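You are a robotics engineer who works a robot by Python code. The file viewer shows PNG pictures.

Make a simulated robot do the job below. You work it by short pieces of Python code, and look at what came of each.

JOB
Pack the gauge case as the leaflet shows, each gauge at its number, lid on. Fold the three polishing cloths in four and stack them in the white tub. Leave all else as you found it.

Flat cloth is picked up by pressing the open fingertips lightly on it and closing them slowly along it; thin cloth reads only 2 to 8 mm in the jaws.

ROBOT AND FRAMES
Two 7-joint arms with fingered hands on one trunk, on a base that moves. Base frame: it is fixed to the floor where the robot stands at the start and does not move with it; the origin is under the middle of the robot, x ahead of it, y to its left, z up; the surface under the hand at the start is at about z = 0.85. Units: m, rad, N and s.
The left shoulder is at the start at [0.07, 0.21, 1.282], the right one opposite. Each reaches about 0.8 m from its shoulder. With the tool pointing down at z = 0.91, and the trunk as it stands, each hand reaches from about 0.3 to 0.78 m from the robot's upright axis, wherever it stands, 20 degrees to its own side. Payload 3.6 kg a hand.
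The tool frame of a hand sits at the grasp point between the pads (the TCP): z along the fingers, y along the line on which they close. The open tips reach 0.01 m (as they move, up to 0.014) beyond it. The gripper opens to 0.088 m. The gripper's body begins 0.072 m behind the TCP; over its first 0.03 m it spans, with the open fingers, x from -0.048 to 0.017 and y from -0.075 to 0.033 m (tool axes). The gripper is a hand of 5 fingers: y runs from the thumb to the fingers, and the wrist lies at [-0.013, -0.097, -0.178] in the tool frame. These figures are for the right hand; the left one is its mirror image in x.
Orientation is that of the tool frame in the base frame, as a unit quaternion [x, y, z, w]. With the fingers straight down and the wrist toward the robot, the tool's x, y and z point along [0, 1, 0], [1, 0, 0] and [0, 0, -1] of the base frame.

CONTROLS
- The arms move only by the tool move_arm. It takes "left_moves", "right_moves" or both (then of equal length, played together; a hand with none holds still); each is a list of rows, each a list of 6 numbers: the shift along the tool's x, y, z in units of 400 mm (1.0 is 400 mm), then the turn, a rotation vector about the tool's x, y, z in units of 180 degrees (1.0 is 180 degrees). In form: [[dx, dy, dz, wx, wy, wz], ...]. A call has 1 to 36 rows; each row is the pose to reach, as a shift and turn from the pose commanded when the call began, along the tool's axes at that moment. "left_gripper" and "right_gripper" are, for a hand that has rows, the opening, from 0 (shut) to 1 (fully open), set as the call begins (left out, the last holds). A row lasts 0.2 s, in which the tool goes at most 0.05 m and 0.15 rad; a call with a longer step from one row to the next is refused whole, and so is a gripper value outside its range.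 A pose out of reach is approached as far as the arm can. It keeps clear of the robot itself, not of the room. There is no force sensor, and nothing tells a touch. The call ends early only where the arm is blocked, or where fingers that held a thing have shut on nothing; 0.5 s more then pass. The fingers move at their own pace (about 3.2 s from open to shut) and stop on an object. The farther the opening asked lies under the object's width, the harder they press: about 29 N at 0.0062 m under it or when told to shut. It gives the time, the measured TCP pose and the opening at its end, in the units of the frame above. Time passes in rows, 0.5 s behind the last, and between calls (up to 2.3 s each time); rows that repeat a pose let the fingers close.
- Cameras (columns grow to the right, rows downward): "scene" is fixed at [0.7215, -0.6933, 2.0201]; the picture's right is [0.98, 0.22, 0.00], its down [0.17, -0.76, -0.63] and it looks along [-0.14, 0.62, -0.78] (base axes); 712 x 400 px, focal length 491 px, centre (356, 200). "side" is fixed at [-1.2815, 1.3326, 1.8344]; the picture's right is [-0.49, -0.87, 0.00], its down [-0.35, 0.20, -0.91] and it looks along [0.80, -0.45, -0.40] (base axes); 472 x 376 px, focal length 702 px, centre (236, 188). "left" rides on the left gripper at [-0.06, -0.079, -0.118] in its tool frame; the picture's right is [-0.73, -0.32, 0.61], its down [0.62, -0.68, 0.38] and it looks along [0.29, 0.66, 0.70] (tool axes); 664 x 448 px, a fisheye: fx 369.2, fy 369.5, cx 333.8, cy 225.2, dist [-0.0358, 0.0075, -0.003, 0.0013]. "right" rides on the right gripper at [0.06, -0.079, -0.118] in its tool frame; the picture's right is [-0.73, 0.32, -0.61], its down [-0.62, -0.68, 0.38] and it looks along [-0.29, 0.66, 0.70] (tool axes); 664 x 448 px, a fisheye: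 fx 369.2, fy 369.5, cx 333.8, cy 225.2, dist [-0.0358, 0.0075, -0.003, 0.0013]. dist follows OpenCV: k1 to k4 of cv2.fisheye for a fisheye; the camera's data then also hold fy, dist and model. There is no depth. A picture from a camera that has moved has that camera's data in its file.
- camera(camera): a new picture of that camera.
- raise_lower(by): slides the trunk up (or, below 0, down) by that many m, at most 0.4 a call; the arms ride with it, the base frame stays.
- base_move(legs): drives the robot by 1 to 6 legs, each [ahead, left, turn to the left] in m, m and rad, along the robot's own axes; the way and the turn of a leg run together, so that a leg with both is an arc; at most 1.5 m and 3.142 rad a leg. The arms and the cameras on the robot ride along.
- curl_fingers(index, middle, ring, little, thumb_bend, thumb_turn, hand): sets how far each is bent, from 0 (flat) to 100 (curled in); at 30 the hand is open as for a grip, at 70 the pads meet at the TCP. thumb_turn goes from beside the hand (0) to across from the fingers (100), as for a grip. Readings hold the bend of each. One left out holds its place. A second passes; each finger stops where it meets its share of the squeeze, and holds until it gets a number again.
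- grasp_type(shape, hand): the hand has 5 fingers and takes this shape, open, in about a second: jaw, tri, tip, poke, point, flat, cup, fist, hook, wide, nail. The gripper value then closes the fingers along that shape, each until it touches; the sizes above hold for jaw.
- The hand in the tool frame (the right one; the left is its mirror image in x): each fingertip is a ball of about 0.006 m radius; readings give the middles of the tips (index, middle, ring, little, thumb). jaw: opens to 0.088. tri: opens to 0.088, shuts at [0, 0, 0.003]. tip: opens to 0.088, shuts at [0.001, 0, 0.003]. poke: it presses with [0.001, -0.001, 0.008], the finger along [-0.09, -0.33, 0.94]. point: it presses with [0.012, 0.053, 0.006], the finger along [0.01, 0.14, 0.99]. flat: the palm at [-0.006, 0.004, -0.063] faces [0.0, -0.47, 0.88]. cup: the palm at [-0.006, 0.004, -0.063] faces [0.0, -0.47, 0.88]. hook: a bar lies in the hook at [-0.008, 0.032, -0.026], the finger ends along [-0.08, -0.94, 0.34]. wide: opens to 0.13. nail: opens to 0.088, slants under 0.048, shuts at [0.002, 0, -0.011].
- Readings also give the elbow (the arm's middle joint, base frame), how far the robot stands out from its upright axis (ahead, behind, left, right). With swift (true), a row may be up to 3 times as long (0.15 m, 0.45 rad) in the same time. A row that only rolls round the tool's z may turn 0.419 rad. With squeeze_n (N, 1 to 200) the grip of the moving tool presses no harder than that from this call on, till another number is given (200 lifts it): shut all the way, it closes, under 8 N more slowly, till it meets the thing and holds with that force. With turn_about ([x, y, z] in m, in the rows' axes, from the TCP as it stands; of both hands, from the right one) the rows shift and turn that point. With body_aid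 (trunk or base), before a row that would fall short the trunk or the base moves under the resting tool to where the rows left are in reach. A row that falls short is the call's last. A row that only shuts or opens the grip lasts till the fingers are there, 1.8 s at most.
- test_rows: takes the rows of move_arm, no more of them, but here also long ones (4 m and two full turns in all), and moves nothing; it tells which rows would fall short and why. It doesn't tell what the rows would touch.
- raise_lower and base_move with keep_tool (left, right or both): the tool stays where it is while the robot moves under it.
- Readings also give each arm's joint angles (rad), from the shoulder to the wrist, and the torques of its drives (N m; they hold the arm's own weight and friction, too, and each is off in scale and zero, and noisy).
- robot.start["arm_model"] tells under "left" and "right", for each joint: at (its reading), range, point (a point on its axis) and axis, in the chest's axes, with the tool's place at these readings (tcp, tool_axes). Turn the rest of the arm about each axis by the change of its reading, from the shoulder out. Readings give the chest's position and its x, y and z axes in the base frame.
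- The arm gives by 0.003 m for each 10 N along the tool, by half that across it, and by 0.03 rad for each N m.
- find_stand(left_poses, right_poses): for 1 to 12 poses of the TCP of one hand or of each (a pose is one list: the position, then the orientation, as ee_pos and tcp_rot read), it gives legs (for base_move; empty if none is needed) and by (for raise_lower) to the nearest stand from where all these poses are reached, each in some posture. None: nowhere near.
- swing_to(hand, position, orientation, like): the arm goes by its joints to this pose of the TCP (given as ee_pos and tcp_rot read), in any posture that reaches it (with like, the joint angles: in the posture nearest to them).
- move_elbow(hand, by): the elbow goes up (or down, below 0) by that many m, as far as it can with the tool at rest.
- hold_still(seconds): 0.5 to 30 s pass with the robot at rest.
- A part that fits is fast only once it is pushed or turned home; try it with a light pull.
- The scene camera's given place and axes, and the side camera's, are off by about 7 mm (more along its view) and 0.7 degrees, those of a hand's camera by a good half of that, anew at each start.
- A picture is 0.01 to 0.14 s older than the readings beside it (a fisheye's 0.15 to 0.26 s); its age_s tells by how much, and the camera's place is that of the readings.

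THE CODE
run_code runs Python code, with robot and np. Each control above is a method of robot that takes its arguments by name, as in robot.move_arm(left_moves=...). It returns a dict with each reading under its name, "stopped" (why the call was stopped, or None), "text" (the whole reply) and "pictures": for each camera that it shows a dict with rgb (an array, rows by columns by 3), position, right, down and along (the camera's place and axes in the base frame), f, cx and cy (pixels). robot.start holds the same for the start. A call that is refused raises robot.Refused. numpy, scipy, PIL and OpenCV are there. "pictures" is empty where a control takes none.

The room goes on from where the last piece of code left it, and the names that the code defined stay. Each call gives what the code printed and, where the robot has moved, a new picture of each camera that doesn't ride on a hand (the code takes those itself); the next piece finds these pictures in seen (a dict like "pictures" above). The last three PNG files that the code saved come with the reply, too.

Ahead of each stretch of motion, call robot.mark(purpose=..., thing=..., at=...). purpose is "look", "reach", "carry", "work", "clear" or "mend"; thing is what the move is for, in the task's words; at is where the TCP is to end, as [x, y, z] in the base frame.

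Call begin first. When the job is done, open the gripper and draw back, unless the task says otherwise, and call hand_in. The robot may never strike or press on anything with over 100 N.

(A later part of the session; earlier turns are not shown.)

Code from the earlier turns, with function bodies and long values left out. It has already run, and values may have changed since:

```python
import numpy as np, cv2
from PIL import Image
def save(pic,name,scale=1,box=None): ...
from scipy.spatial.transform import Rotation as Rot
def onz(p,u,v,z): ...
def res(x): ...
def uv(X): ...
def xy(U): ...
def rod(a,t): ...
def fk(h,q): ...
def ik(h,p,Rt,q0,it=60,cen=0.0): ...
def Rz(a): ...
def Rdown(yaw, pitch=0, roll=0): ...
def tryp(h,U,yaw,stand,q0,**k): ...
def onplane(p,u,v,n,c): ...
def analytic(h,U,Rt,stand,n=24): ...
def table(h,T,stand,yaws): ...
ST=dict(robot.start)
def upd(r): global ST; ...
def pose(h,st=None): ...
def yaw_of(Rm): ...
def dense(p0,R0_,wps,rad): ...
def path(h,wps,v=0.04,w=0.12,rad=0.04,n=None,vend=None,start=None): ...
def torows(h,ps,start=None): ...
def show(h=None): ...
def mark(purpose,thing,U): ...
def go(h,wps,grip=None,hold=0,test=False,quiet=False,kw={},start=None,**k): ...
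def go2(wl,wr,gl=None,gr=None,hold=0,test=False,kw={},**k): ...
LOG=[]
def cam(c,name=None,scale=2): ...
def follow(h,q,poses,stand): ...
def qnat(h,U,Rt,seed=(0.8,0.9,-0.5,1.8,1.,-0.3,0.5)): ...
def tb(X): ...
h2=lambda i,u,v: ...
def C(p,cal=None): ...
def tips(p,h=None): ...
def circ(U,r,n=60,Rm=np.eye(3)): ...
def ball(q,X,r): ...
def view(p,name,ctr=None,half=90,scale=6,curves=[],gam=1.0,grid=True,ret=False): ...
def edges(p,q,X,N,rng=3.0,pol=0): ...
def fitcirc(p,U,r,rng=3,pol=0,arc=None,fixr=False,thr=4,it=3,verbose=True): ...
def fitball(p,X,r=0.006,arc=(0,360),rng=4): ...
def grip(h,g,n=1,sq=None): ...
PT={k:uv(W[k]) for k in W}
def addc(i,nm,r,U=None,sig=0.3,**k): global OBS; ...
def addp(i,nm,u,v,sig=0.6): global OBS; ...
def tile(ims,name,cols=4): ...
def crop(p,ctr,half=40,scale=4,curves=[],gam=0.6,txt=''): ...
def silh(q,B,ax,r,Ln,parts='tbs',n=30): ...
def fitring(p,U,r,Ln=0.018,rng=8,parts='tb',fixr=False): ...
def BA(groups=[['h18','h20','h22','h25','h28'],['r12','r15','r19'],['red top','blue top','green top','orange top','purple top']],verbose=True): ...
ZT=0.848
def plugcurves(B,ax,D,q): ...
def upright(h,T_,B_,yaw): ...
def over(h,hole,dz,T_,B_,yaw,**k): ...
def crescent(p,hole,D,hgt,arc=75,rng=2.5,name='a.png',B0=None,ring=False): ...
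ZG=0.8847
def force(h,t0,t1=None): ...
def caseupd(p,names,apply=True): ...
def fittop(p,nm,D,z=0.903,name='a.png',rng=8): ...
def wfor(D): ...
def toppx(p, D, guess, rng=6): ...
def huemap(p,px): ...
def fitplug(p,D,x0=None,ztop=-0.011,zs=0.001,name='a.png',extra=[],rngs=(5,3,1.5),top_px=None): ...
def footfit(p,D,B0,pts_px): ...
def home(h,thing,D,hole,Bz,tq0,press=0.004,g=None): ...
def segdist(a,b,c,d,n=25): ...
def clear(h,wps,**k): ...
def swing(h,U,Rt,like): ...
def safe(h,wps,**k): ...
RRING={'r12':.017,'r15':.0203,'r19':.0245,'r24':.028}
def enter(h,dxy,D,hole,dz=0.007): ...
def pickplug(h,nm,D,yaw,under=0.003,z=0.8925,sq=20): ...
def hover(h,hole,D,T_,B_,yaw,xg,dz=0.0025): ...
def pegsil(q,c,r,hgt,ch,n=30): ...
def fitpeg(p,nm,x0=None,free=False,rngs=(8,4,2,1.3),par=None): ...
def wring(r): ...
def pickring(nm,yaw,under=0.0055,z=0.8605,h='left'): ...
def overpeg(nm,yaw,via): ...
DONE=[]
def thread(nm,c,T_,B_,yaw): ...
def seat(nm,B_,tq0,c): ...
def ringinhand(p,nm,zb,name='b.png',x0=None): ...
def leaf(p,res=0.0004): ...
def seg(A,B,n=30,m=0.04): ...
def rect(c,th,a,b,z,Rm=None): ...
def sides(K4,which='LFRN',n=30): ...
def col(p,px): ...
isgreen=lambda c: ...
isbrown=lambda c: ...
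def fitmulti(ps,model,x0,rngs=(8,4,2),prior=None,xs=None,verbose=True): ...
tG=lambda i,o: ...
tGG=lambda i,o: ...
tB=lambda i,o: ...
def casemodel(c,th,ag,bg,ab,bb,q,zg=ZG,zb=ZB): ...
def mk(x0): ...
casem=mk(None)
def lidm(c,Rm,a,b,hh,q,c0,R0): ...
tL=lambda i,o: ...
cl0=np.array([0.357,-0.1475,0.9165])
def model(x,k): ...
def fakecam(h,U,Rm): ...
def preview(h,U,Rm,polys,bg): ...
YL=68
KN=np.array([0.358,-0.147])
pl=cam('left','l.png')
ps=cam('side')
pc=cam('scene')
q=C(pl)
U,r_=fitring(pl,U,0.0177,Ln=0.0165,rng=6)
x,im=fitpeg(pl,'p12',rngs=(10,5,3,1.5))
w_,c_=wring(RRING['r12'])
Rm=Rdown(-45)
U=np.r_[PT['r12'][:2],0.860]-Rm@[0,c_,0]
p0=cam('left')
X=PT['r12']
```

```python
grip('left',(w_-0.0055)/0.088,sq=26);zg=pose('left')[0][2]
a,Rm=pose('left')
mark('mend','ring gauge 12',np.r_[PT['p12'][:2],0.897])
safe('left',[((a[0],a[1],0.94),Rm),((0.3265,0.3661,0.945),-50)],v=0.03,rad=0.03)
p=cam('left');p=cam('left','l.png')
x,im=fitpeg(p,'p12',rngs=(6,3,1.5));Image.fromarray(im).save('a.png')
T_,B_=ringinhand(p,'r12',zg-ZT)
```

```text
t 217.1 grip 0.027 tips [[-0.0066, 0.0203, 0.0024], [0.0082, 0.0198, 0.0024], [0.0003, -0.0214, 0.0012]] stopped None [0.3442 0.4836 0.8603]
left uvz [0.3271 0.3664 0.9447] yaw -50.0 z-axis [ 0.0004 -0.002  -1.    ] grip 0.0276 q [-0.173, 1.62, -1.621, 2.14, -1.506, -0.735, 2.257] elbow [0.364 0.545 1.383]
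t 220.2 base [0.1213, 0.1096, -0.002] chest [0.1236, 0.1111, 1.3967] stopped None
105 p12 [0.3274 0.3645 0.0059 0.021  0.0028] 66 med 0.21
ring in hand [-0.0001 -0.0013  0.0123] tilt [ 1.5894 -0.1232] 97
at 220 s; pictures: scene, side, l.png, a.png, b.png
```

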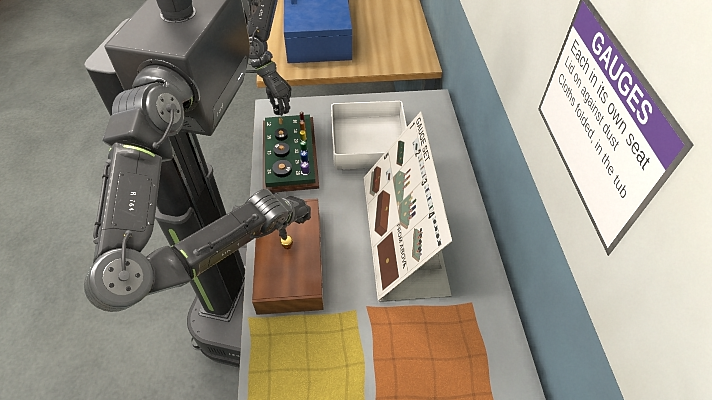

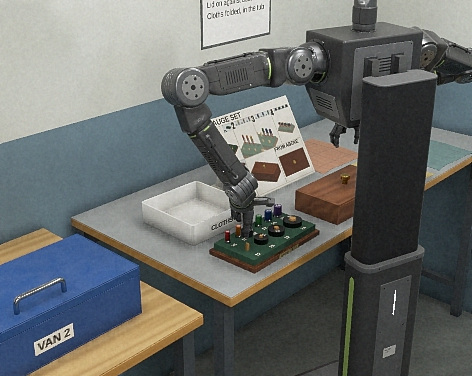

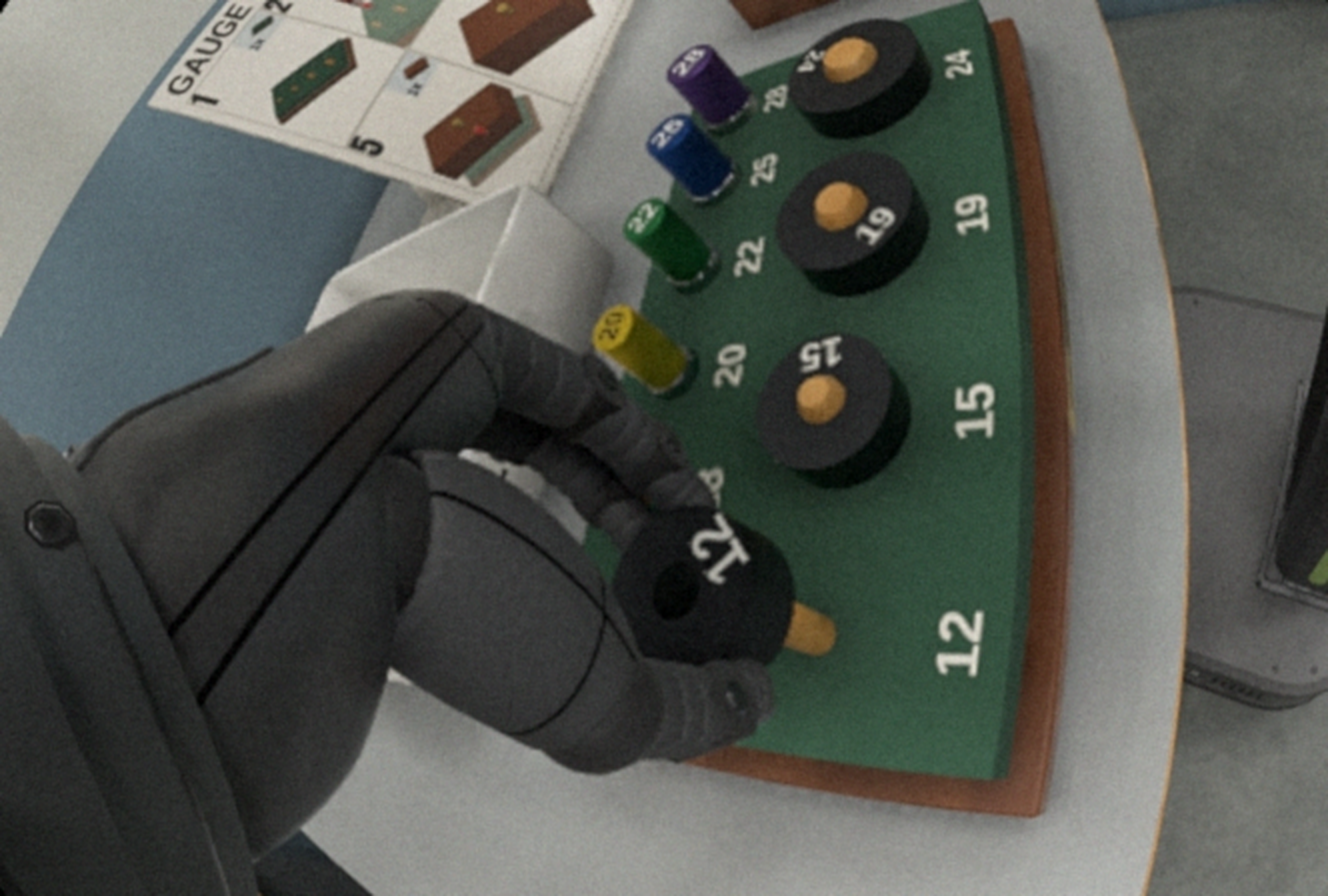

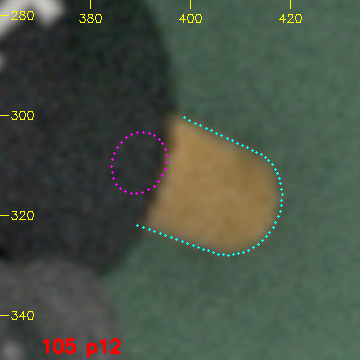

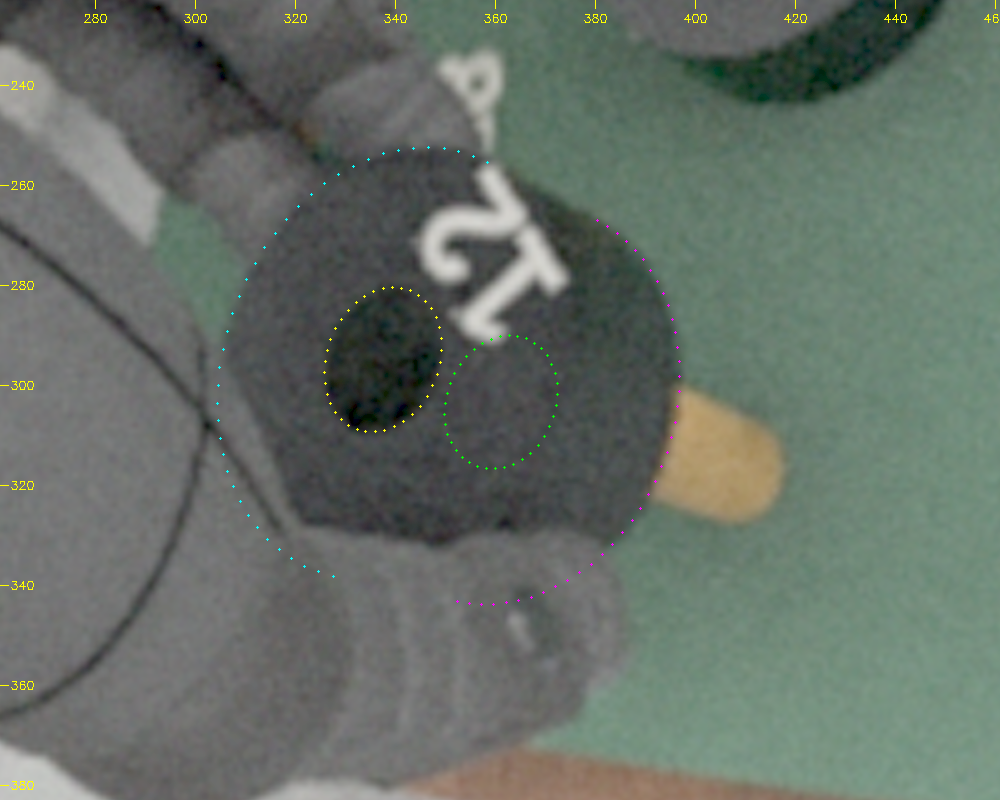

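```python
c12=x[:2].copy()
tq0=thread('r12',c12,T_,B_,-50);show('left')
```

```text
lag mm [-0.2643  0.4863 -0.225 ] F [-0.4059  0.6564  1.1017]
left uvz [0.3279 0.3638 0.9088] yaw -49.9 z-axis [ 0.0187  0.0181 -0.9997] grip 0.0294 q [-0.166, 1.503, -1.609, 2.033, -1.45, -0.738, 2.201] elbow [0.359 0.544 1.348]
t 222.9 base [0.1213, 0.1096, -0.002] chest [0.1236, 0.111, 1.3967] stopped None
at 223 s; pictures: scene, side, a.png
```

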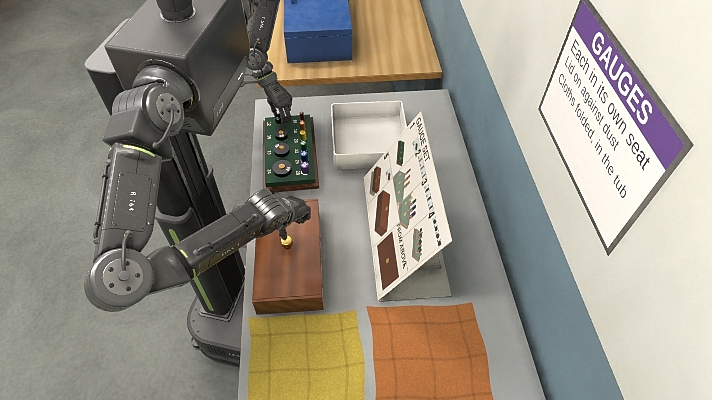

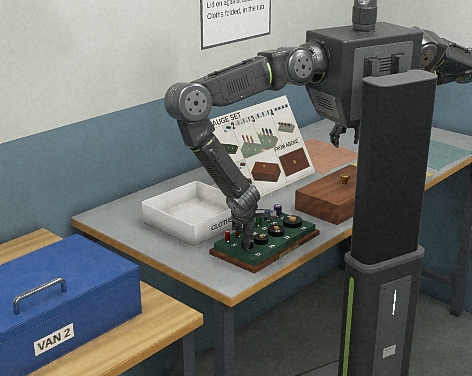

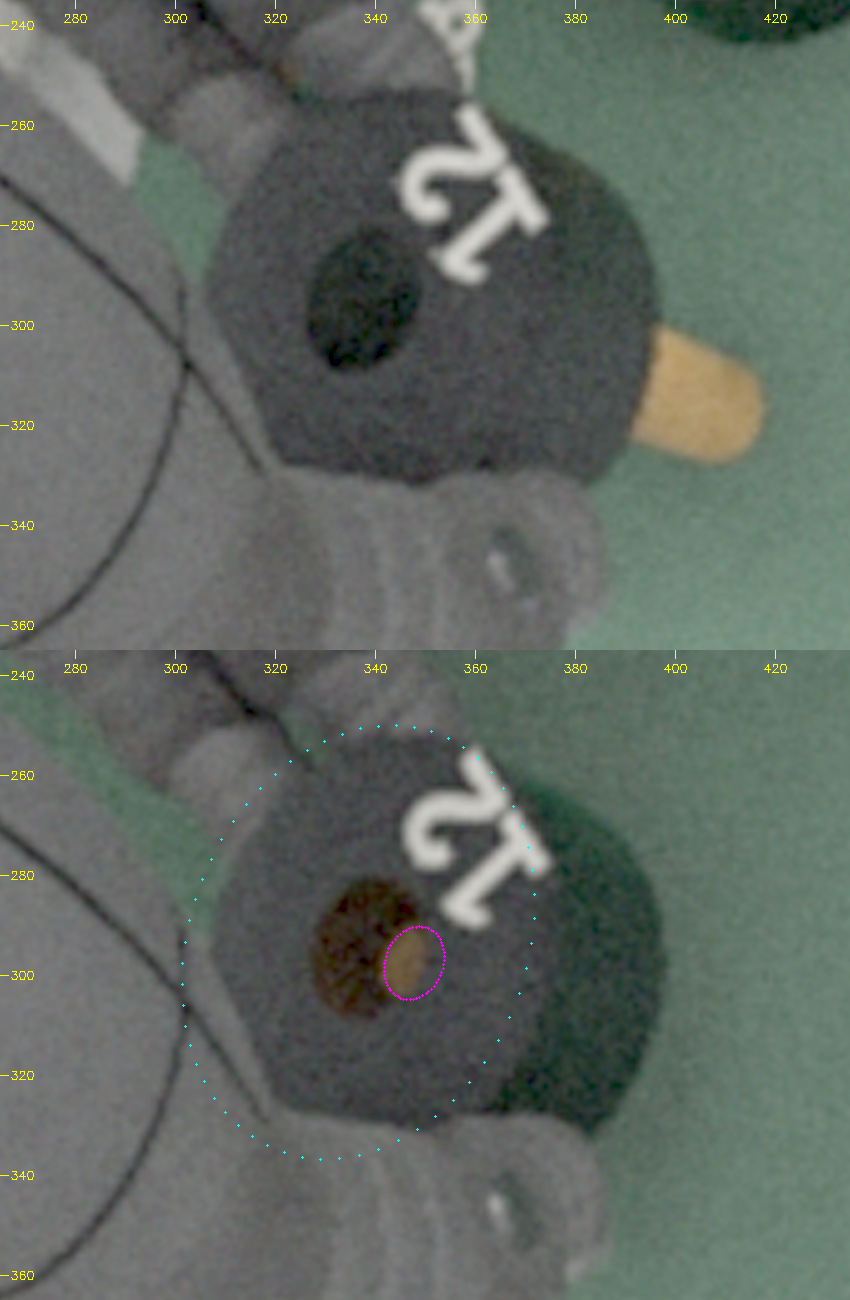

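```python
a,Rm=pose('left');U=a.copy();U[2]=ZG-(Rm@B_)[2]-0.003
go('left',[(U,Rm)],v=0.006,quiet=True);print('lag mm',(pose('left')[0]-U)*1000,'F',force('left',tq0))
mark('clear','ring gauge 12',U+[0,0,0.06])
grip('left',0.055/0.088)
p=cam('left');H=np.r_[c12,ZG]
im1=crop(p,H+[0,0,0.01],(85,65),5,[circ(H+[0,0,0.0165],RRING['r12']),circ(H,RRING['r12']),circ(H+[0,0,0.021],0.003)],0.5)
a,Rm=pose('left')
go('left',[(a+[0,0,0.062],Rm)],v=0.02,grip=0.055/0.088)
p=cam('left','l.png');Image.fromarray(im1).save('a.png')
```

```text
lag mm [-0.3588 -0.8314  1.9742] F [-0.8057  0.54   -5.2182]
t 227.0 grip 0.0558 tips [[-0.0071, 0.0318, 0.0039], [0.0074, 0.034, 0.0031], [-0.0004, -0.0356, 0.0036]] stopped None [0.3277 0.3635 0.896 ]
left uvz [0.3274 0.363  0.9565] yaw -49.9 z-axis [ 0.0183  0.0201 -0.9996] grip 0.0549 q [-0.192, 1.648, -1.616, 2.197, -1.454, -0.764, 2.176] elbow [0.367 0.546 1.392]
t 229.0 base [0.1213, 0.1096, -0.002] chest [0.1236, 0.1108, 1.3967] stopped None
at 229 s; pictures: scene, side, l.png, a.png
```

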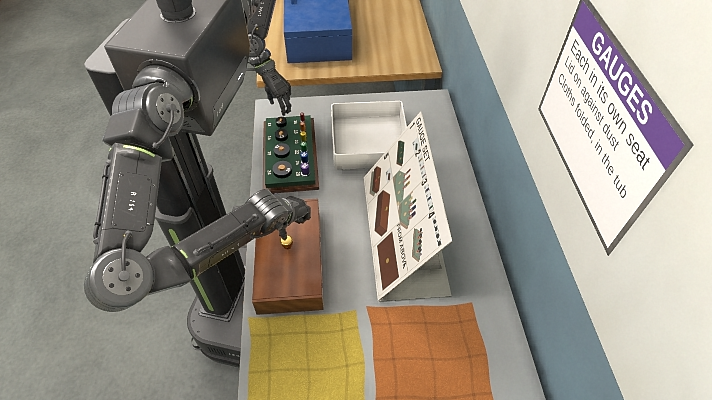

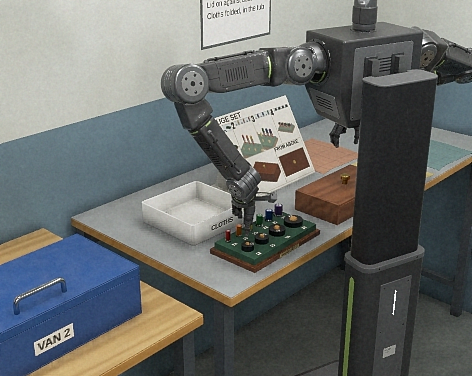

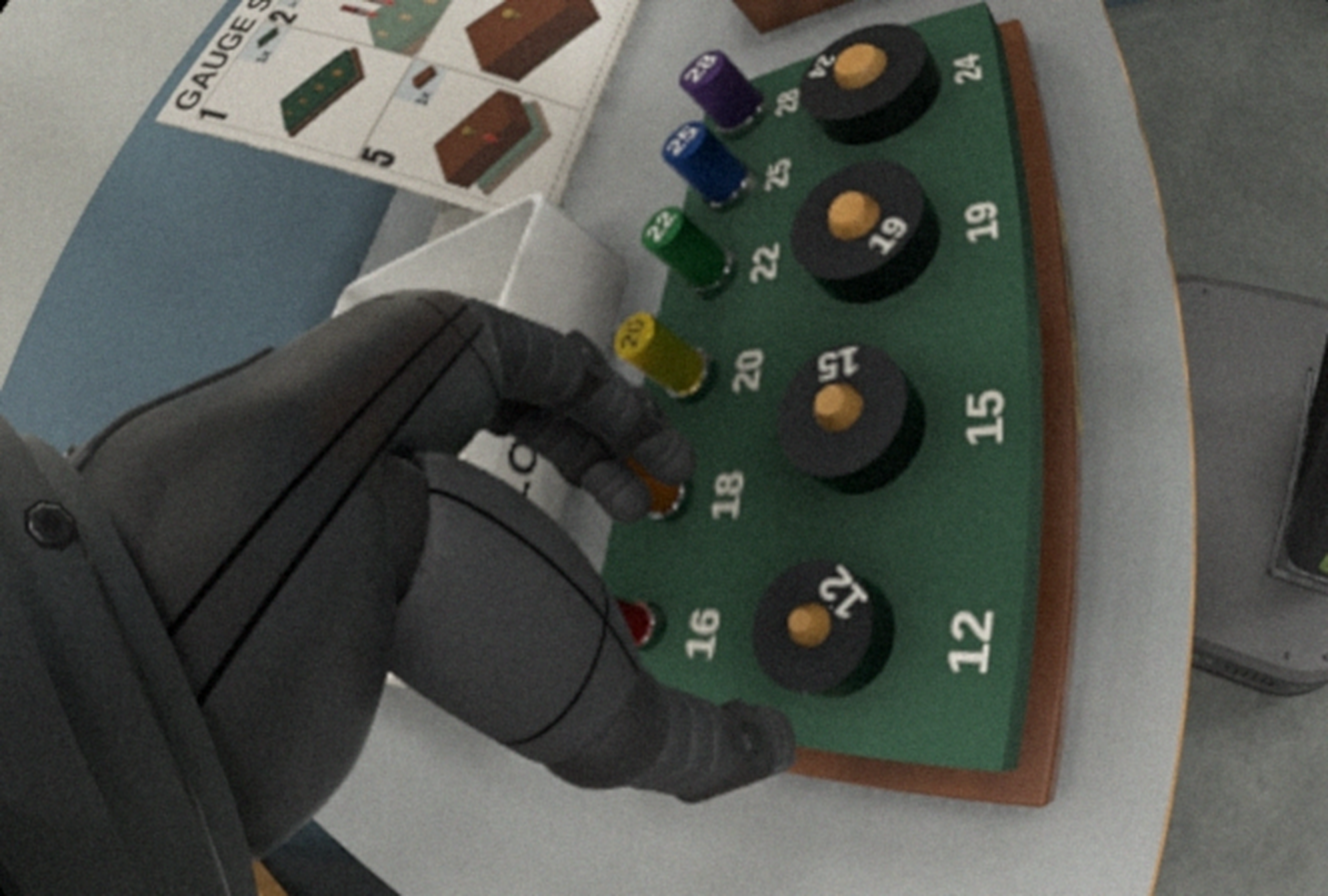

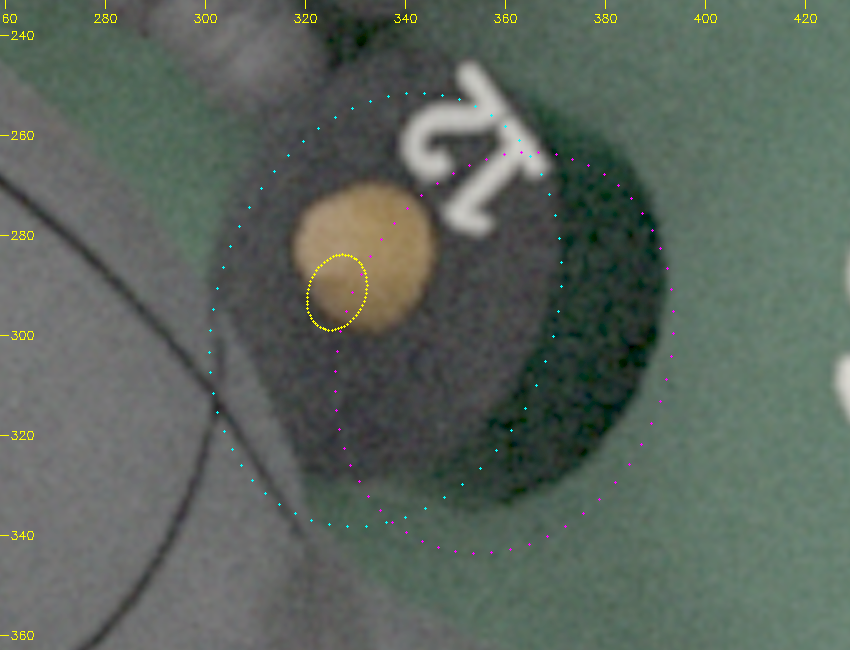

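```python
DONE.append('p12')
mark('reach','lid',np.r_[KN,0.935])
wl=[((0.31,0.50,0.98),-58)];wr=[((KN[0],KN[1],0.985),YL)]
go2(wl,wr,test=True)
go2(wl,wr,v=0.035)
pl=cam('left');pl=cam('left','l.png');pr=cam('right','r.png')
```

```text
5 every row is in reach
left fingertips at the last pose, as now bent (base frame): [[0.172, 0.542, 0.977], [0.181, 0.553, 0.977], [0.16, 0.589, 1.027], [0.166, 0.597, 1.032], [0.126, 0.592, 0.978]]
right fingertips at the last pose, as now bent (base frame): [[0.381, 0.0, 0.981], [0.396, -0.003, 0.982], [0.406, -0.044, 1.032], [0.416, -0.046, 1.037], [0.383, -0.072, 0.983]]
left uvz [0.3112 0.5009 0.9801] yaw -58.0 z-axis [ 0.0037  0.0025 -1.    ] grip 0.0549 q [-0.314, 1.766, -1.662, 1.815, -2.049, -0.956, 2.77] elbow [0.375 0.541 1.427]
right uvz [ 0.3588 -0.1468  0.9848] yaw 68.0 z-axis [ 0.0012 -0.0026 -1.    ] grip 0.0573 q [0.316, 1.161, -1.136, 2.262, 1.079, -0.717, -0.565] elbow [ 0.13  -0.428  1.262]
t 231.2 base [0.1213, 0.1096, -0.002] chest [0.1234, 0.1114, 1.3967] stopped None
at 231 s; pictures: scene, side, l.png, r.png
```

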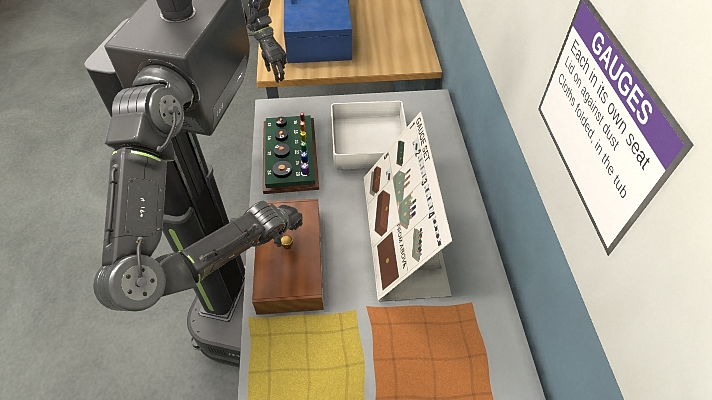

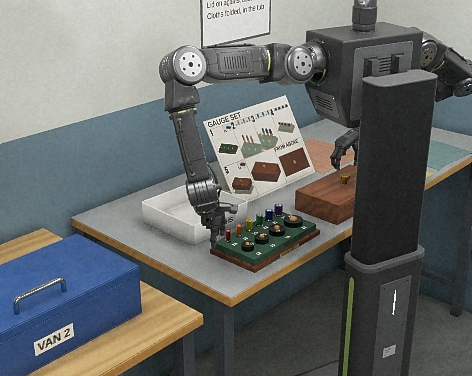

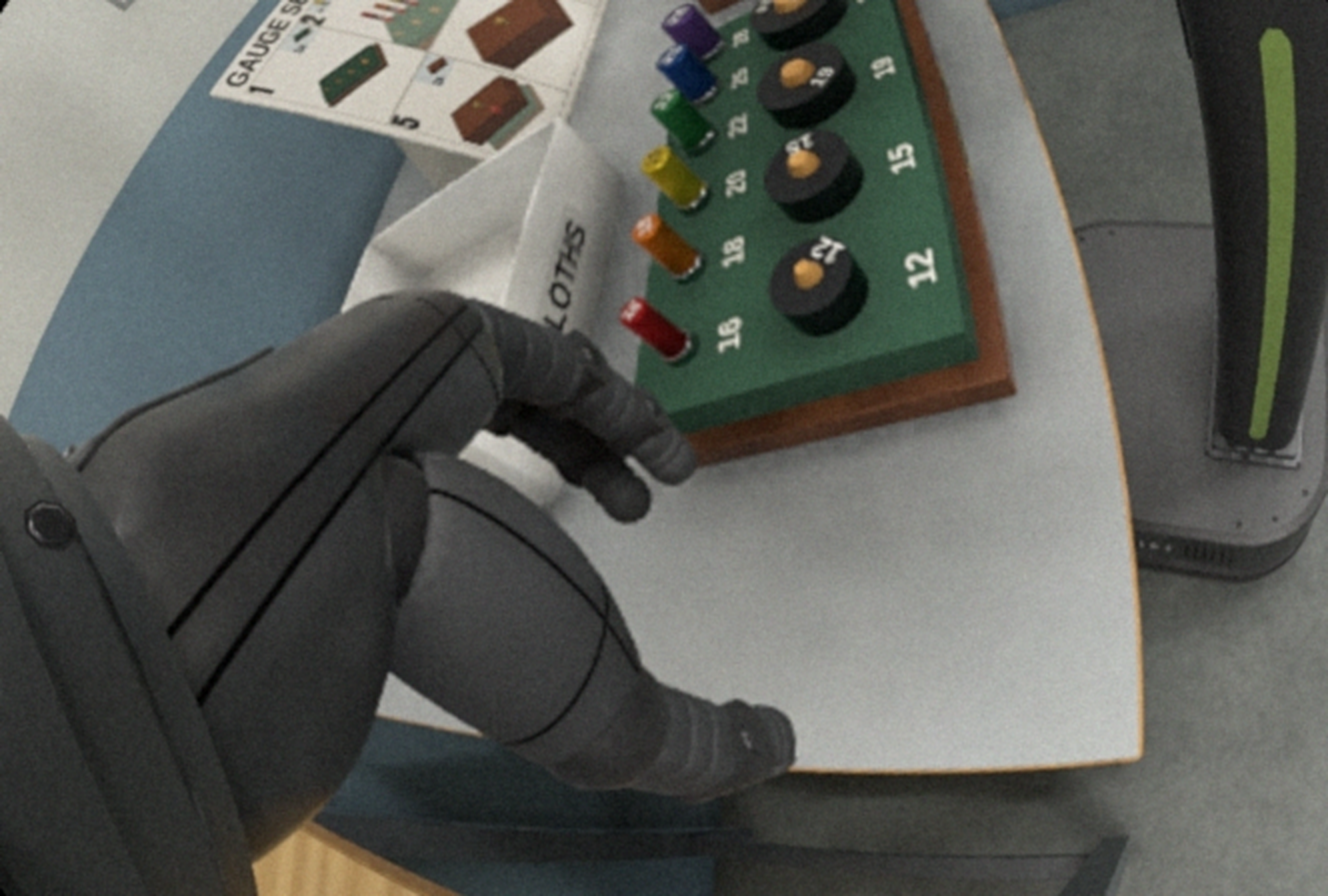

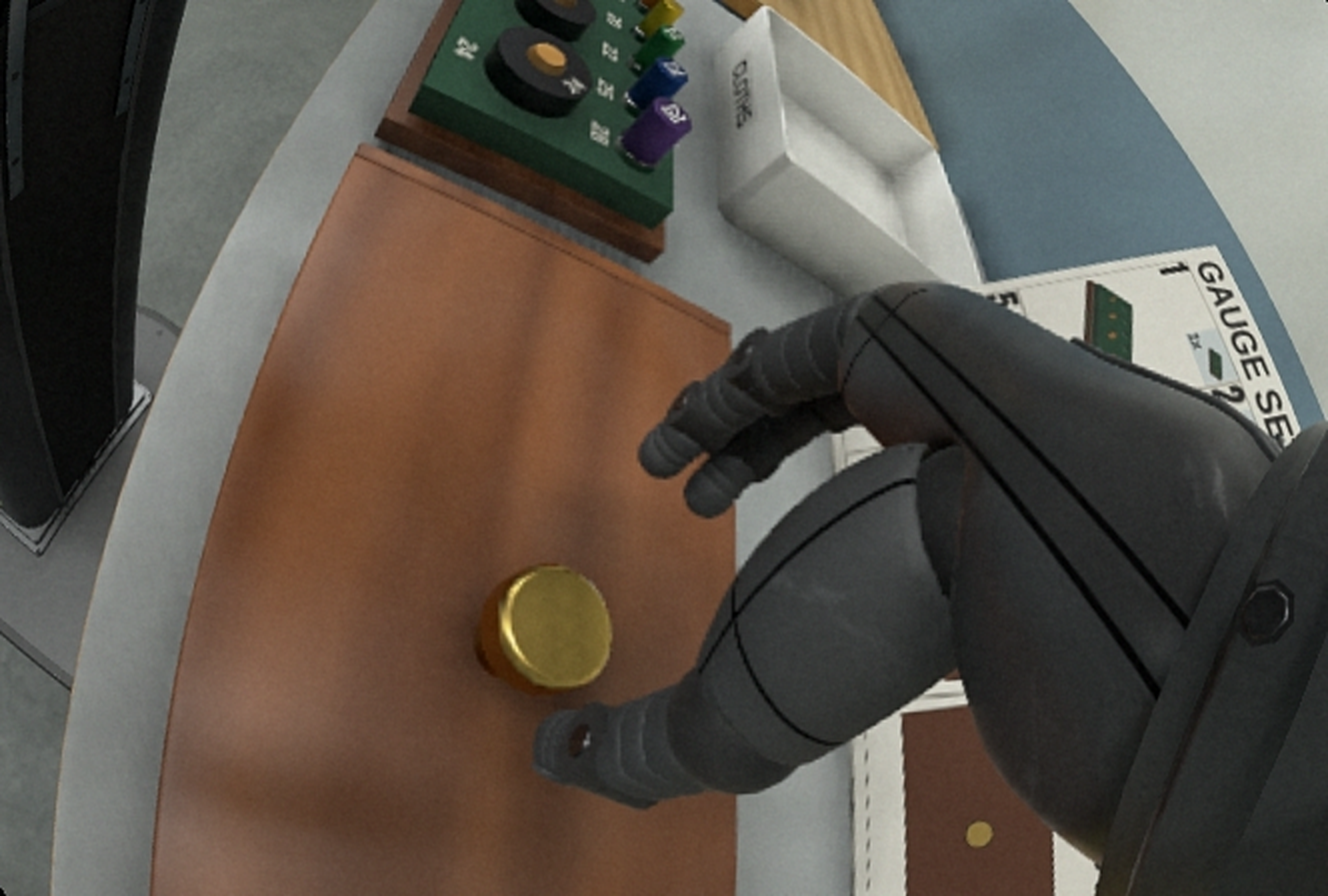

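```python
pr=cam('right')
def fitcase(p,x0=(0.354,0.256,1.5),rngs=(10,5,2)):
    q=C(p)
    def model(x,k): return casem(x[:2],x[2]*1000,0.1505,0.290,0.1695,0.3095,q,zg=ZG+x[3],zb=0.865+x[3])
    x,ims,so=fitmulti([p],model,[x0[0],x0[1],x0[2]/1000,0],rngs=rngs,prior=lambda x:np.r_[x[3]/0.0005])
    print(p['id'],p['cam'],'case',x[:2],'yaw %.2f dz %.1f'%(x[2]*1000,x[3]*1000));return x,ims[0]
xa,i1=fitcase(pl);xb,i2=fitcase(pr);xa2,i3=fitcase(LOG[108])
q=C(pr)
def model(x,k): return lidm(np.r_[x[:2],ZT+0.07+x[3]],Rz(x[2]*1000),0.1703,0.3101,0.07,q,cl0,np.eye(3))
xl,ims,so=fitmulti([pr],model,[0.358,-0.147,0.0004,0],prior=lambda x:np.r_[x[3]/0.002]);print('lid',xl*[1,1,1000,1000])
tile([cv2.resize(im,None,fx=0.7,fy=0.7,interpolation=cv2.INTER_AREA) for im in(i1,i2,i3,ims[0])],'a.png',2)
K=np.r_[xl[:2],0.949+xl[3]]
Image.fromarray(crop(pr,K,60,7,[circ(K,0.015),circ(K-[0,0,0.012],0.0155),circ(K-[0,0,0.031],0.009)],0.7)).save('b.png')
```

```text
n [[28, 27, 27, 10, 0, 5, 0, 27, 19, 27]] med 0.28
110 left case [0.3558 0.2487] yaw 2.02 dz -0.9
n [[0, 0, 8, 1, 30, 30, 2, 12, 12]] med 0.17
112 right case [0.354  0.2497] yaw 2.32 dz 0.0
n [[12, 14, 9, 0, 14, 1, 27, 28, 16]] med 0.28
108 left case [0.3548 0.2495] yaw 1.97 dz 0.9
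n [[30, 6, 0, 23]] med 0.13
lid [ 0.3585 -0.1481  0.4423  1.6559]
at 231 s; pictures: a.png, b.png
```

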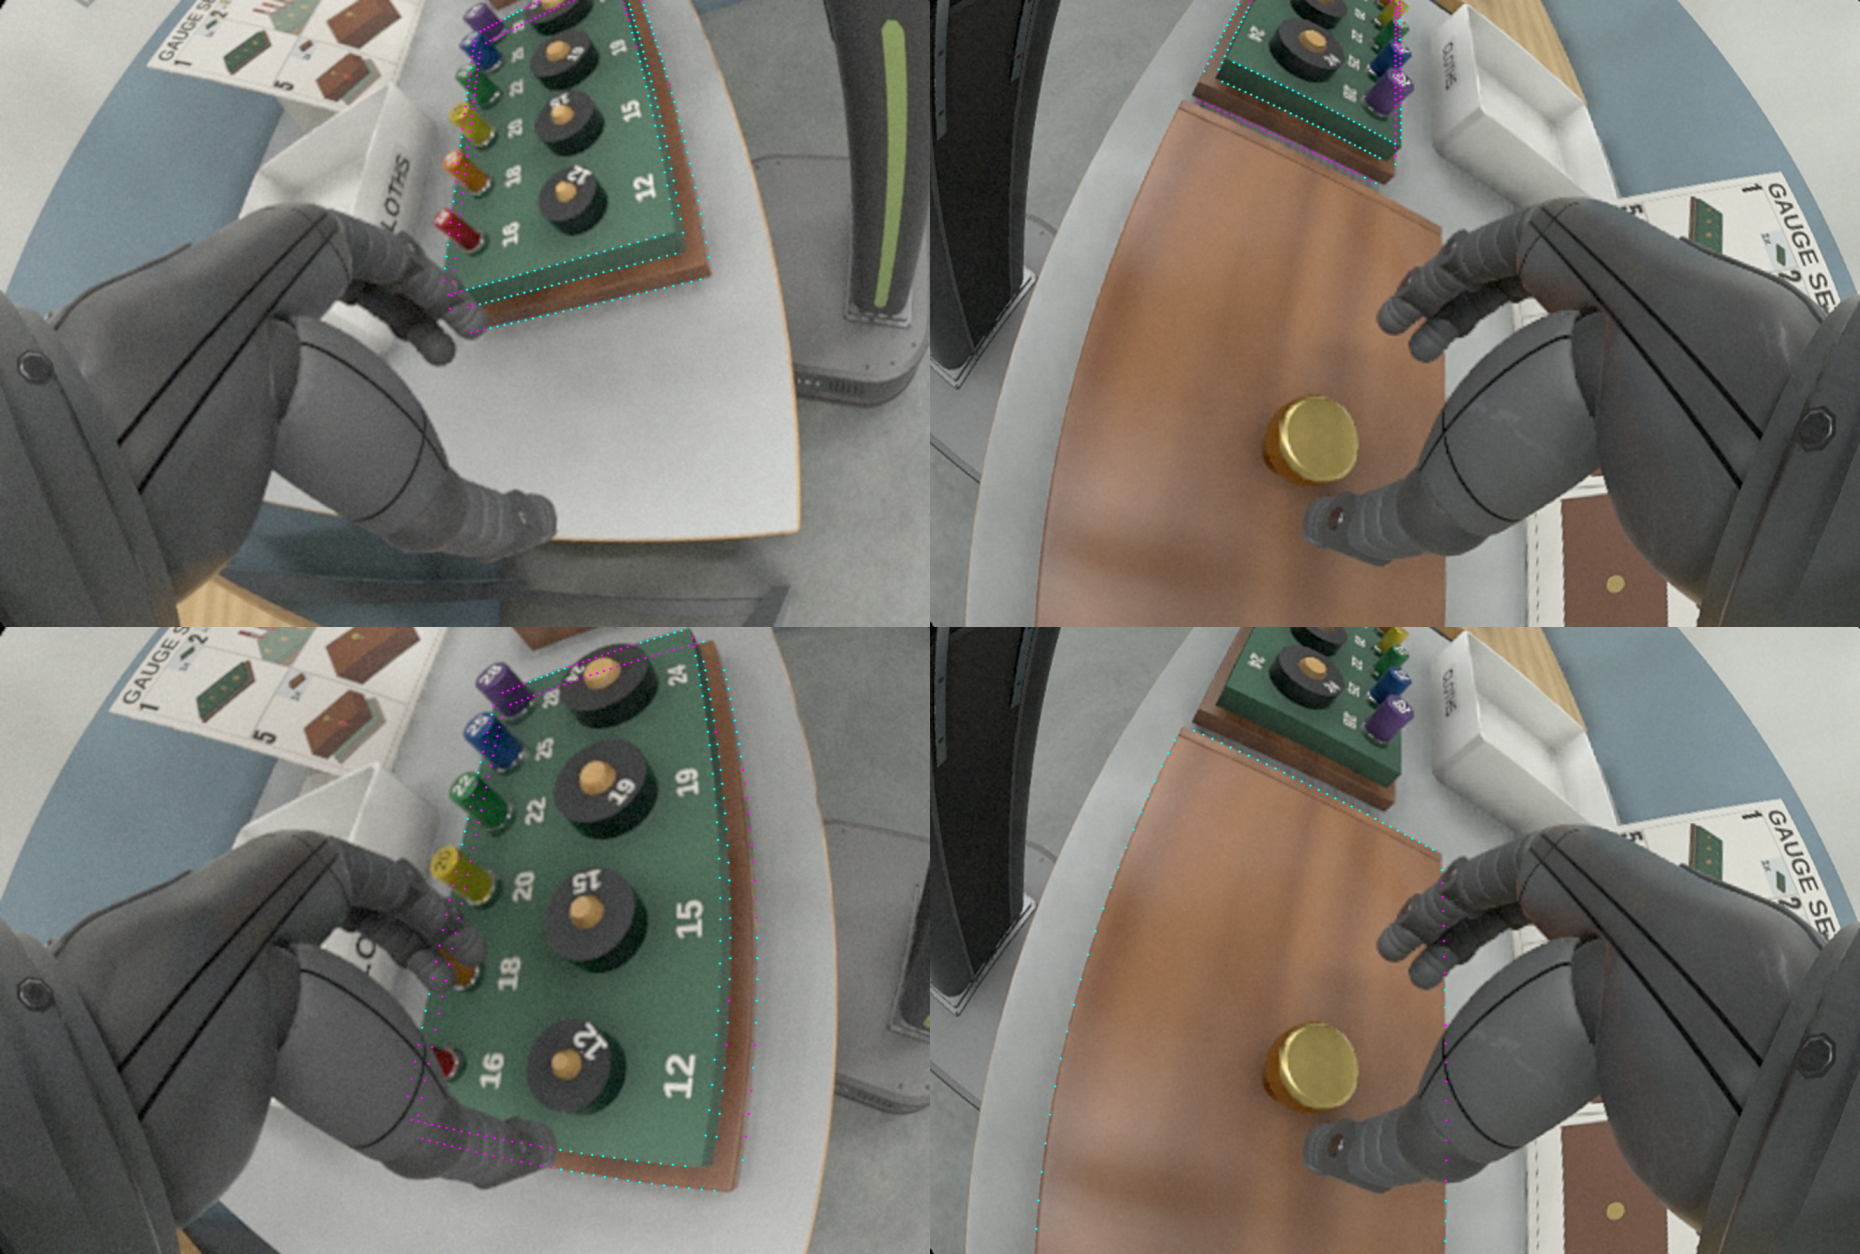

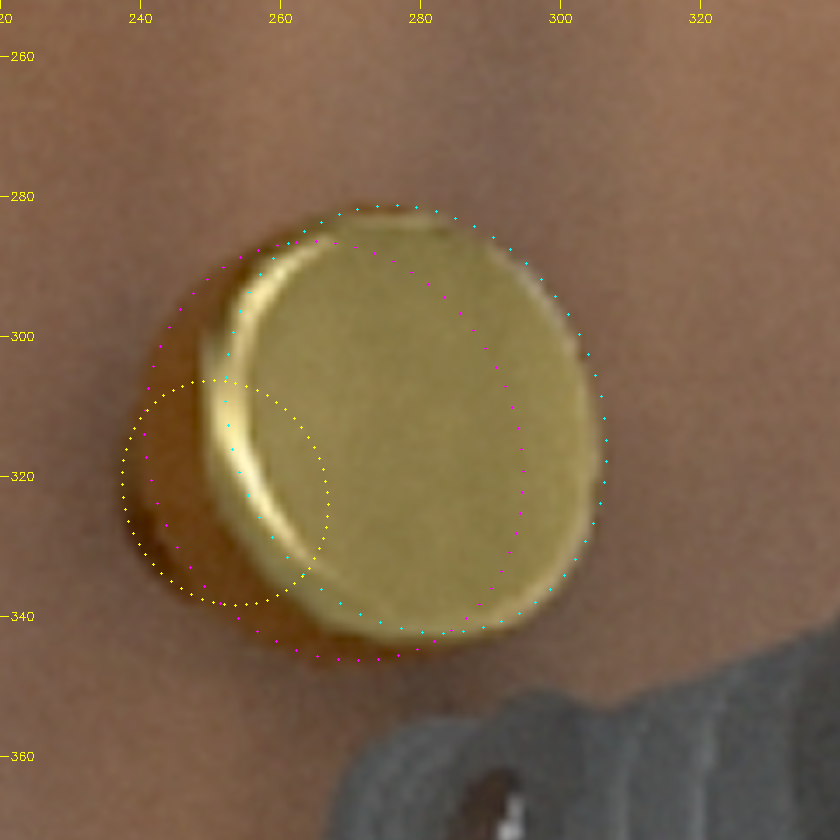

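```python
KN=np.array([0.3582,-0.1480]);w_,c_=wring(0.015);Rm=Rdown(YL);U=np.r_[KN,0.938]-Rm@[0,c_,0]
go('right',[(U,Rm)],v=0.02,grip=0.046/0.088)
p0=cam('right')
grip('right',(w_-0.0075)/0.088,sq=28)
p=cam('right');K=np.r_[KN,0.9505]
cv=[circ(K,0.015),circ(K-[0,0,0.012],0.0155),circ(K-[0,0,0.031],0.009)]
tile([crop(p0,K,(85,65),5,cv,0.6),crop(p,K,(85,65),5,cv,0.6)],'a.png',1)
def lidinhand(p,x0,prior_w=(0.003,0.02),rngs=(8,4,2)):
    "x: top centre (3), rotvec (3) in the table frame"
    q=C(p);x0=np.array(x0,float);R0=Rot.from_rotvec(x0[3:]).as_matrix()
    def model(x,k): return lidm(x[:3],Rot.from_rotvec(x[3:]).as_matrix(),0.1703,0.3101,0.07,q,x0[:3],R0)
    x,ims,so=fitmulti([p],model,x0,rngs=rngs,prior=lambda x:np.r_[(x[:3]-x0[:3])/prior_w[0],(x[3:5]-x0[3:5])/prior_w[1]],xs=[1e-3]*3+[0.01]*3)
    print('lid top',x[:3],'rot deg',np.degrees(x[3:]));return x,ims[0]
xg,im=lidinhand(p,[KN[0],KN[1],0.9195,0,0,0.007],prior_w=(0.002,0.001));Image.fromarray(im).save('b.png');pgrip=p
```

```text
right uvz [ 0.3578 -0.1489  0.9383] yaw 68.0 z-axis [-0.0007 -0.0019 -1.    ] grip 0.045 q [0.279, 1.093, -1.18, 2.115, 1.077, -0.642, -0.663] elbow [ 0.132 -0.417  1.241]
t 232.5 base [0.1213, 0.1096, -0.002] chest [0.1234, 0.1114, 1.3967] stopped None
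t 233.8 grip 0.0213 tips [[0.0065, 0.0145, 0.0019], [-0.0083, 0.0157, 0.0006], [0.0017, -0.0104, -0.0005]] stopped None [ 0.3578 -0.1489  0.9377]
n [[5, 7, 0, 20]] med 0.13
lid top [ 0.3588 -0.145   0.9206] rot deg [ 0.0079 -0.0005 -1.9756]
at 234 s; pictures: scene, side, a.png, b.png
```

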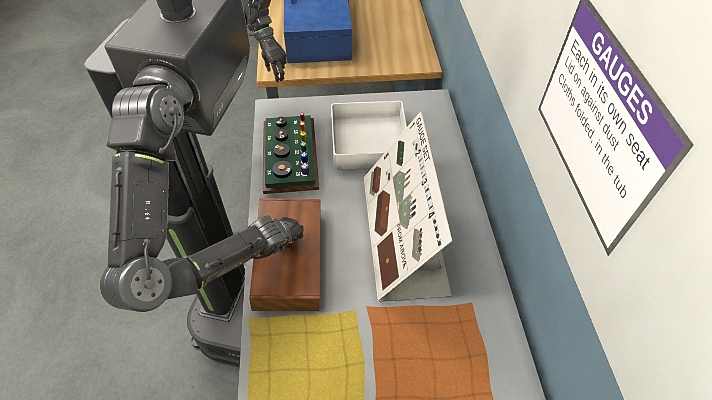

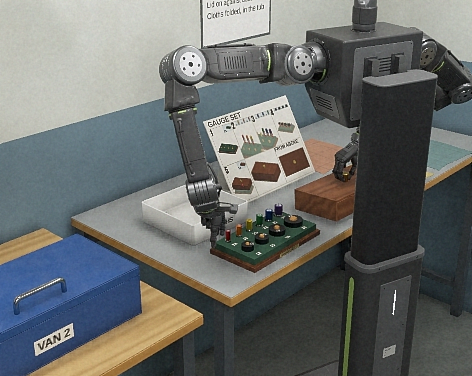

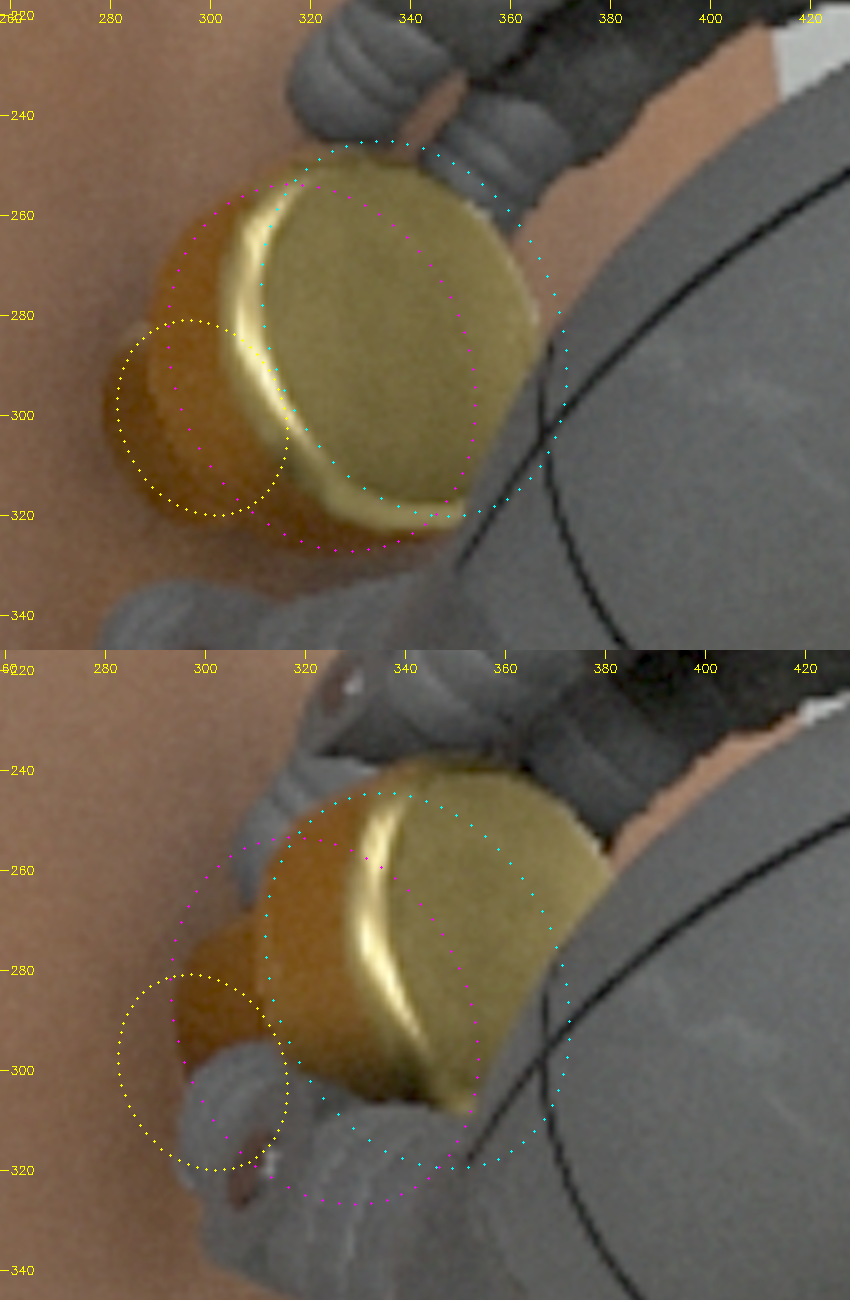

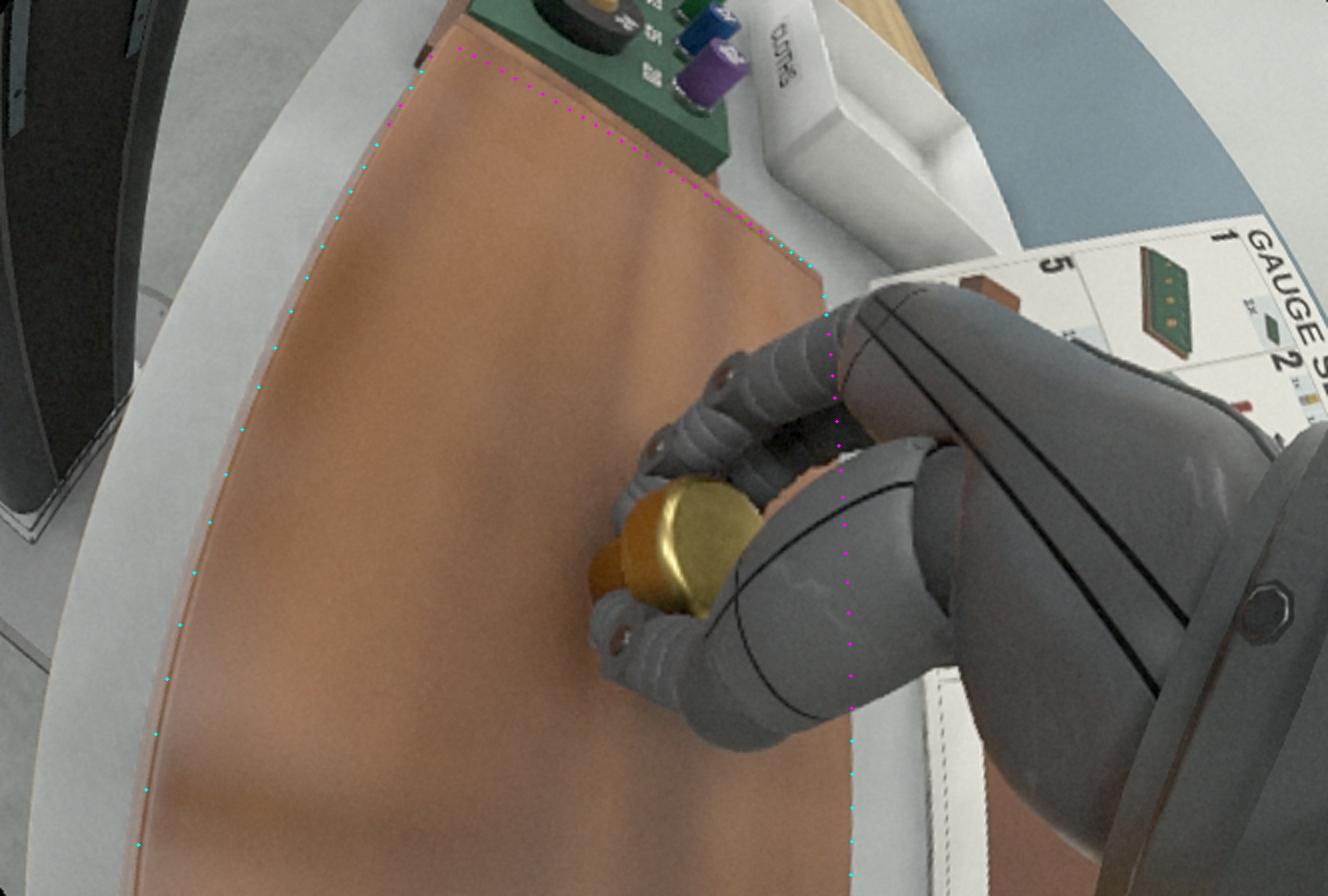

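```python
pr=cam('right');pc=cam('scene');ps=cam('side')
def fitlid(ps_,x0,prior_w=(0.01,0.3),rngs=(10,5,2),test=None):
    qs=[C(p) for p in ps_];x0=np.array(x0,float);R0=Rot.from_rotvec(x0[3:]).as_matrix()
    def model(x,k): return lidm(x[:3],Rot.from_rotvec(x[3:]).as_matrix(),0.1703,0.3101,0.07,qs[k],x0[:3],R0)
    x,ims,so=fitmulti(ps_,model,x0,rngs=rngs,prior=lambda x:np.r_[(x[:3]-x0[:3])/prior_w[0],(x[3:5]-x0[3:5])/prior_w[1]],xs=[1e-3]*3+[0.01]*3)
    print('lid top',x[:3],'rot deg',np.degrees(x[3:]));return x,ims
isbrown=lambda c:(c[:,0]>c[:,1]*1.1)&(c[:,0]>c[:,2]*1.18)
tL=lambda i,o:isbrown(i)&(~isbrown(o)|(o[:,1]>o[:,2]*1.8))
xg,ims=fitlid([pr,pc,ps],[0.361,-0.146,0.926,0,0.09,0.0],rngs=(14,8,4))
xg,ims=fitlid([pr,pc,ps],xg,rngs=(4,2))
Image.fromarray(ims[0]).save('a.png')
tile([cv2.resize(ims[1][360:660,440:740],None,fx=2.5,fy=2.5),cv2.resize(ims[2][250:550,520:820],None,fx=2.5,fy=2.5)],'b.png',2)
```

```text
n [[29, 7, 0, 18, 8, 0], [14, 26, 29, 19, 12, 12], [30, 21, 1, 8, 12, 0]] med 0.26
lid top [ 0.3576 -0.1474  0.9278] rot deg [ 0.1799  4.089  -2.4941]
n [[28, 7, 0, 11, 7, 0], [20, 26, 30, 19, 12, 12], [30, 24, 0, 8, 12, 0]] med 0.25
lid top [ 0.3574 -0.1474  0.9279] rot deg [ 0.1676  4.1039 -2.5403]
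at 234 s; pictures: a.png, b.png
```

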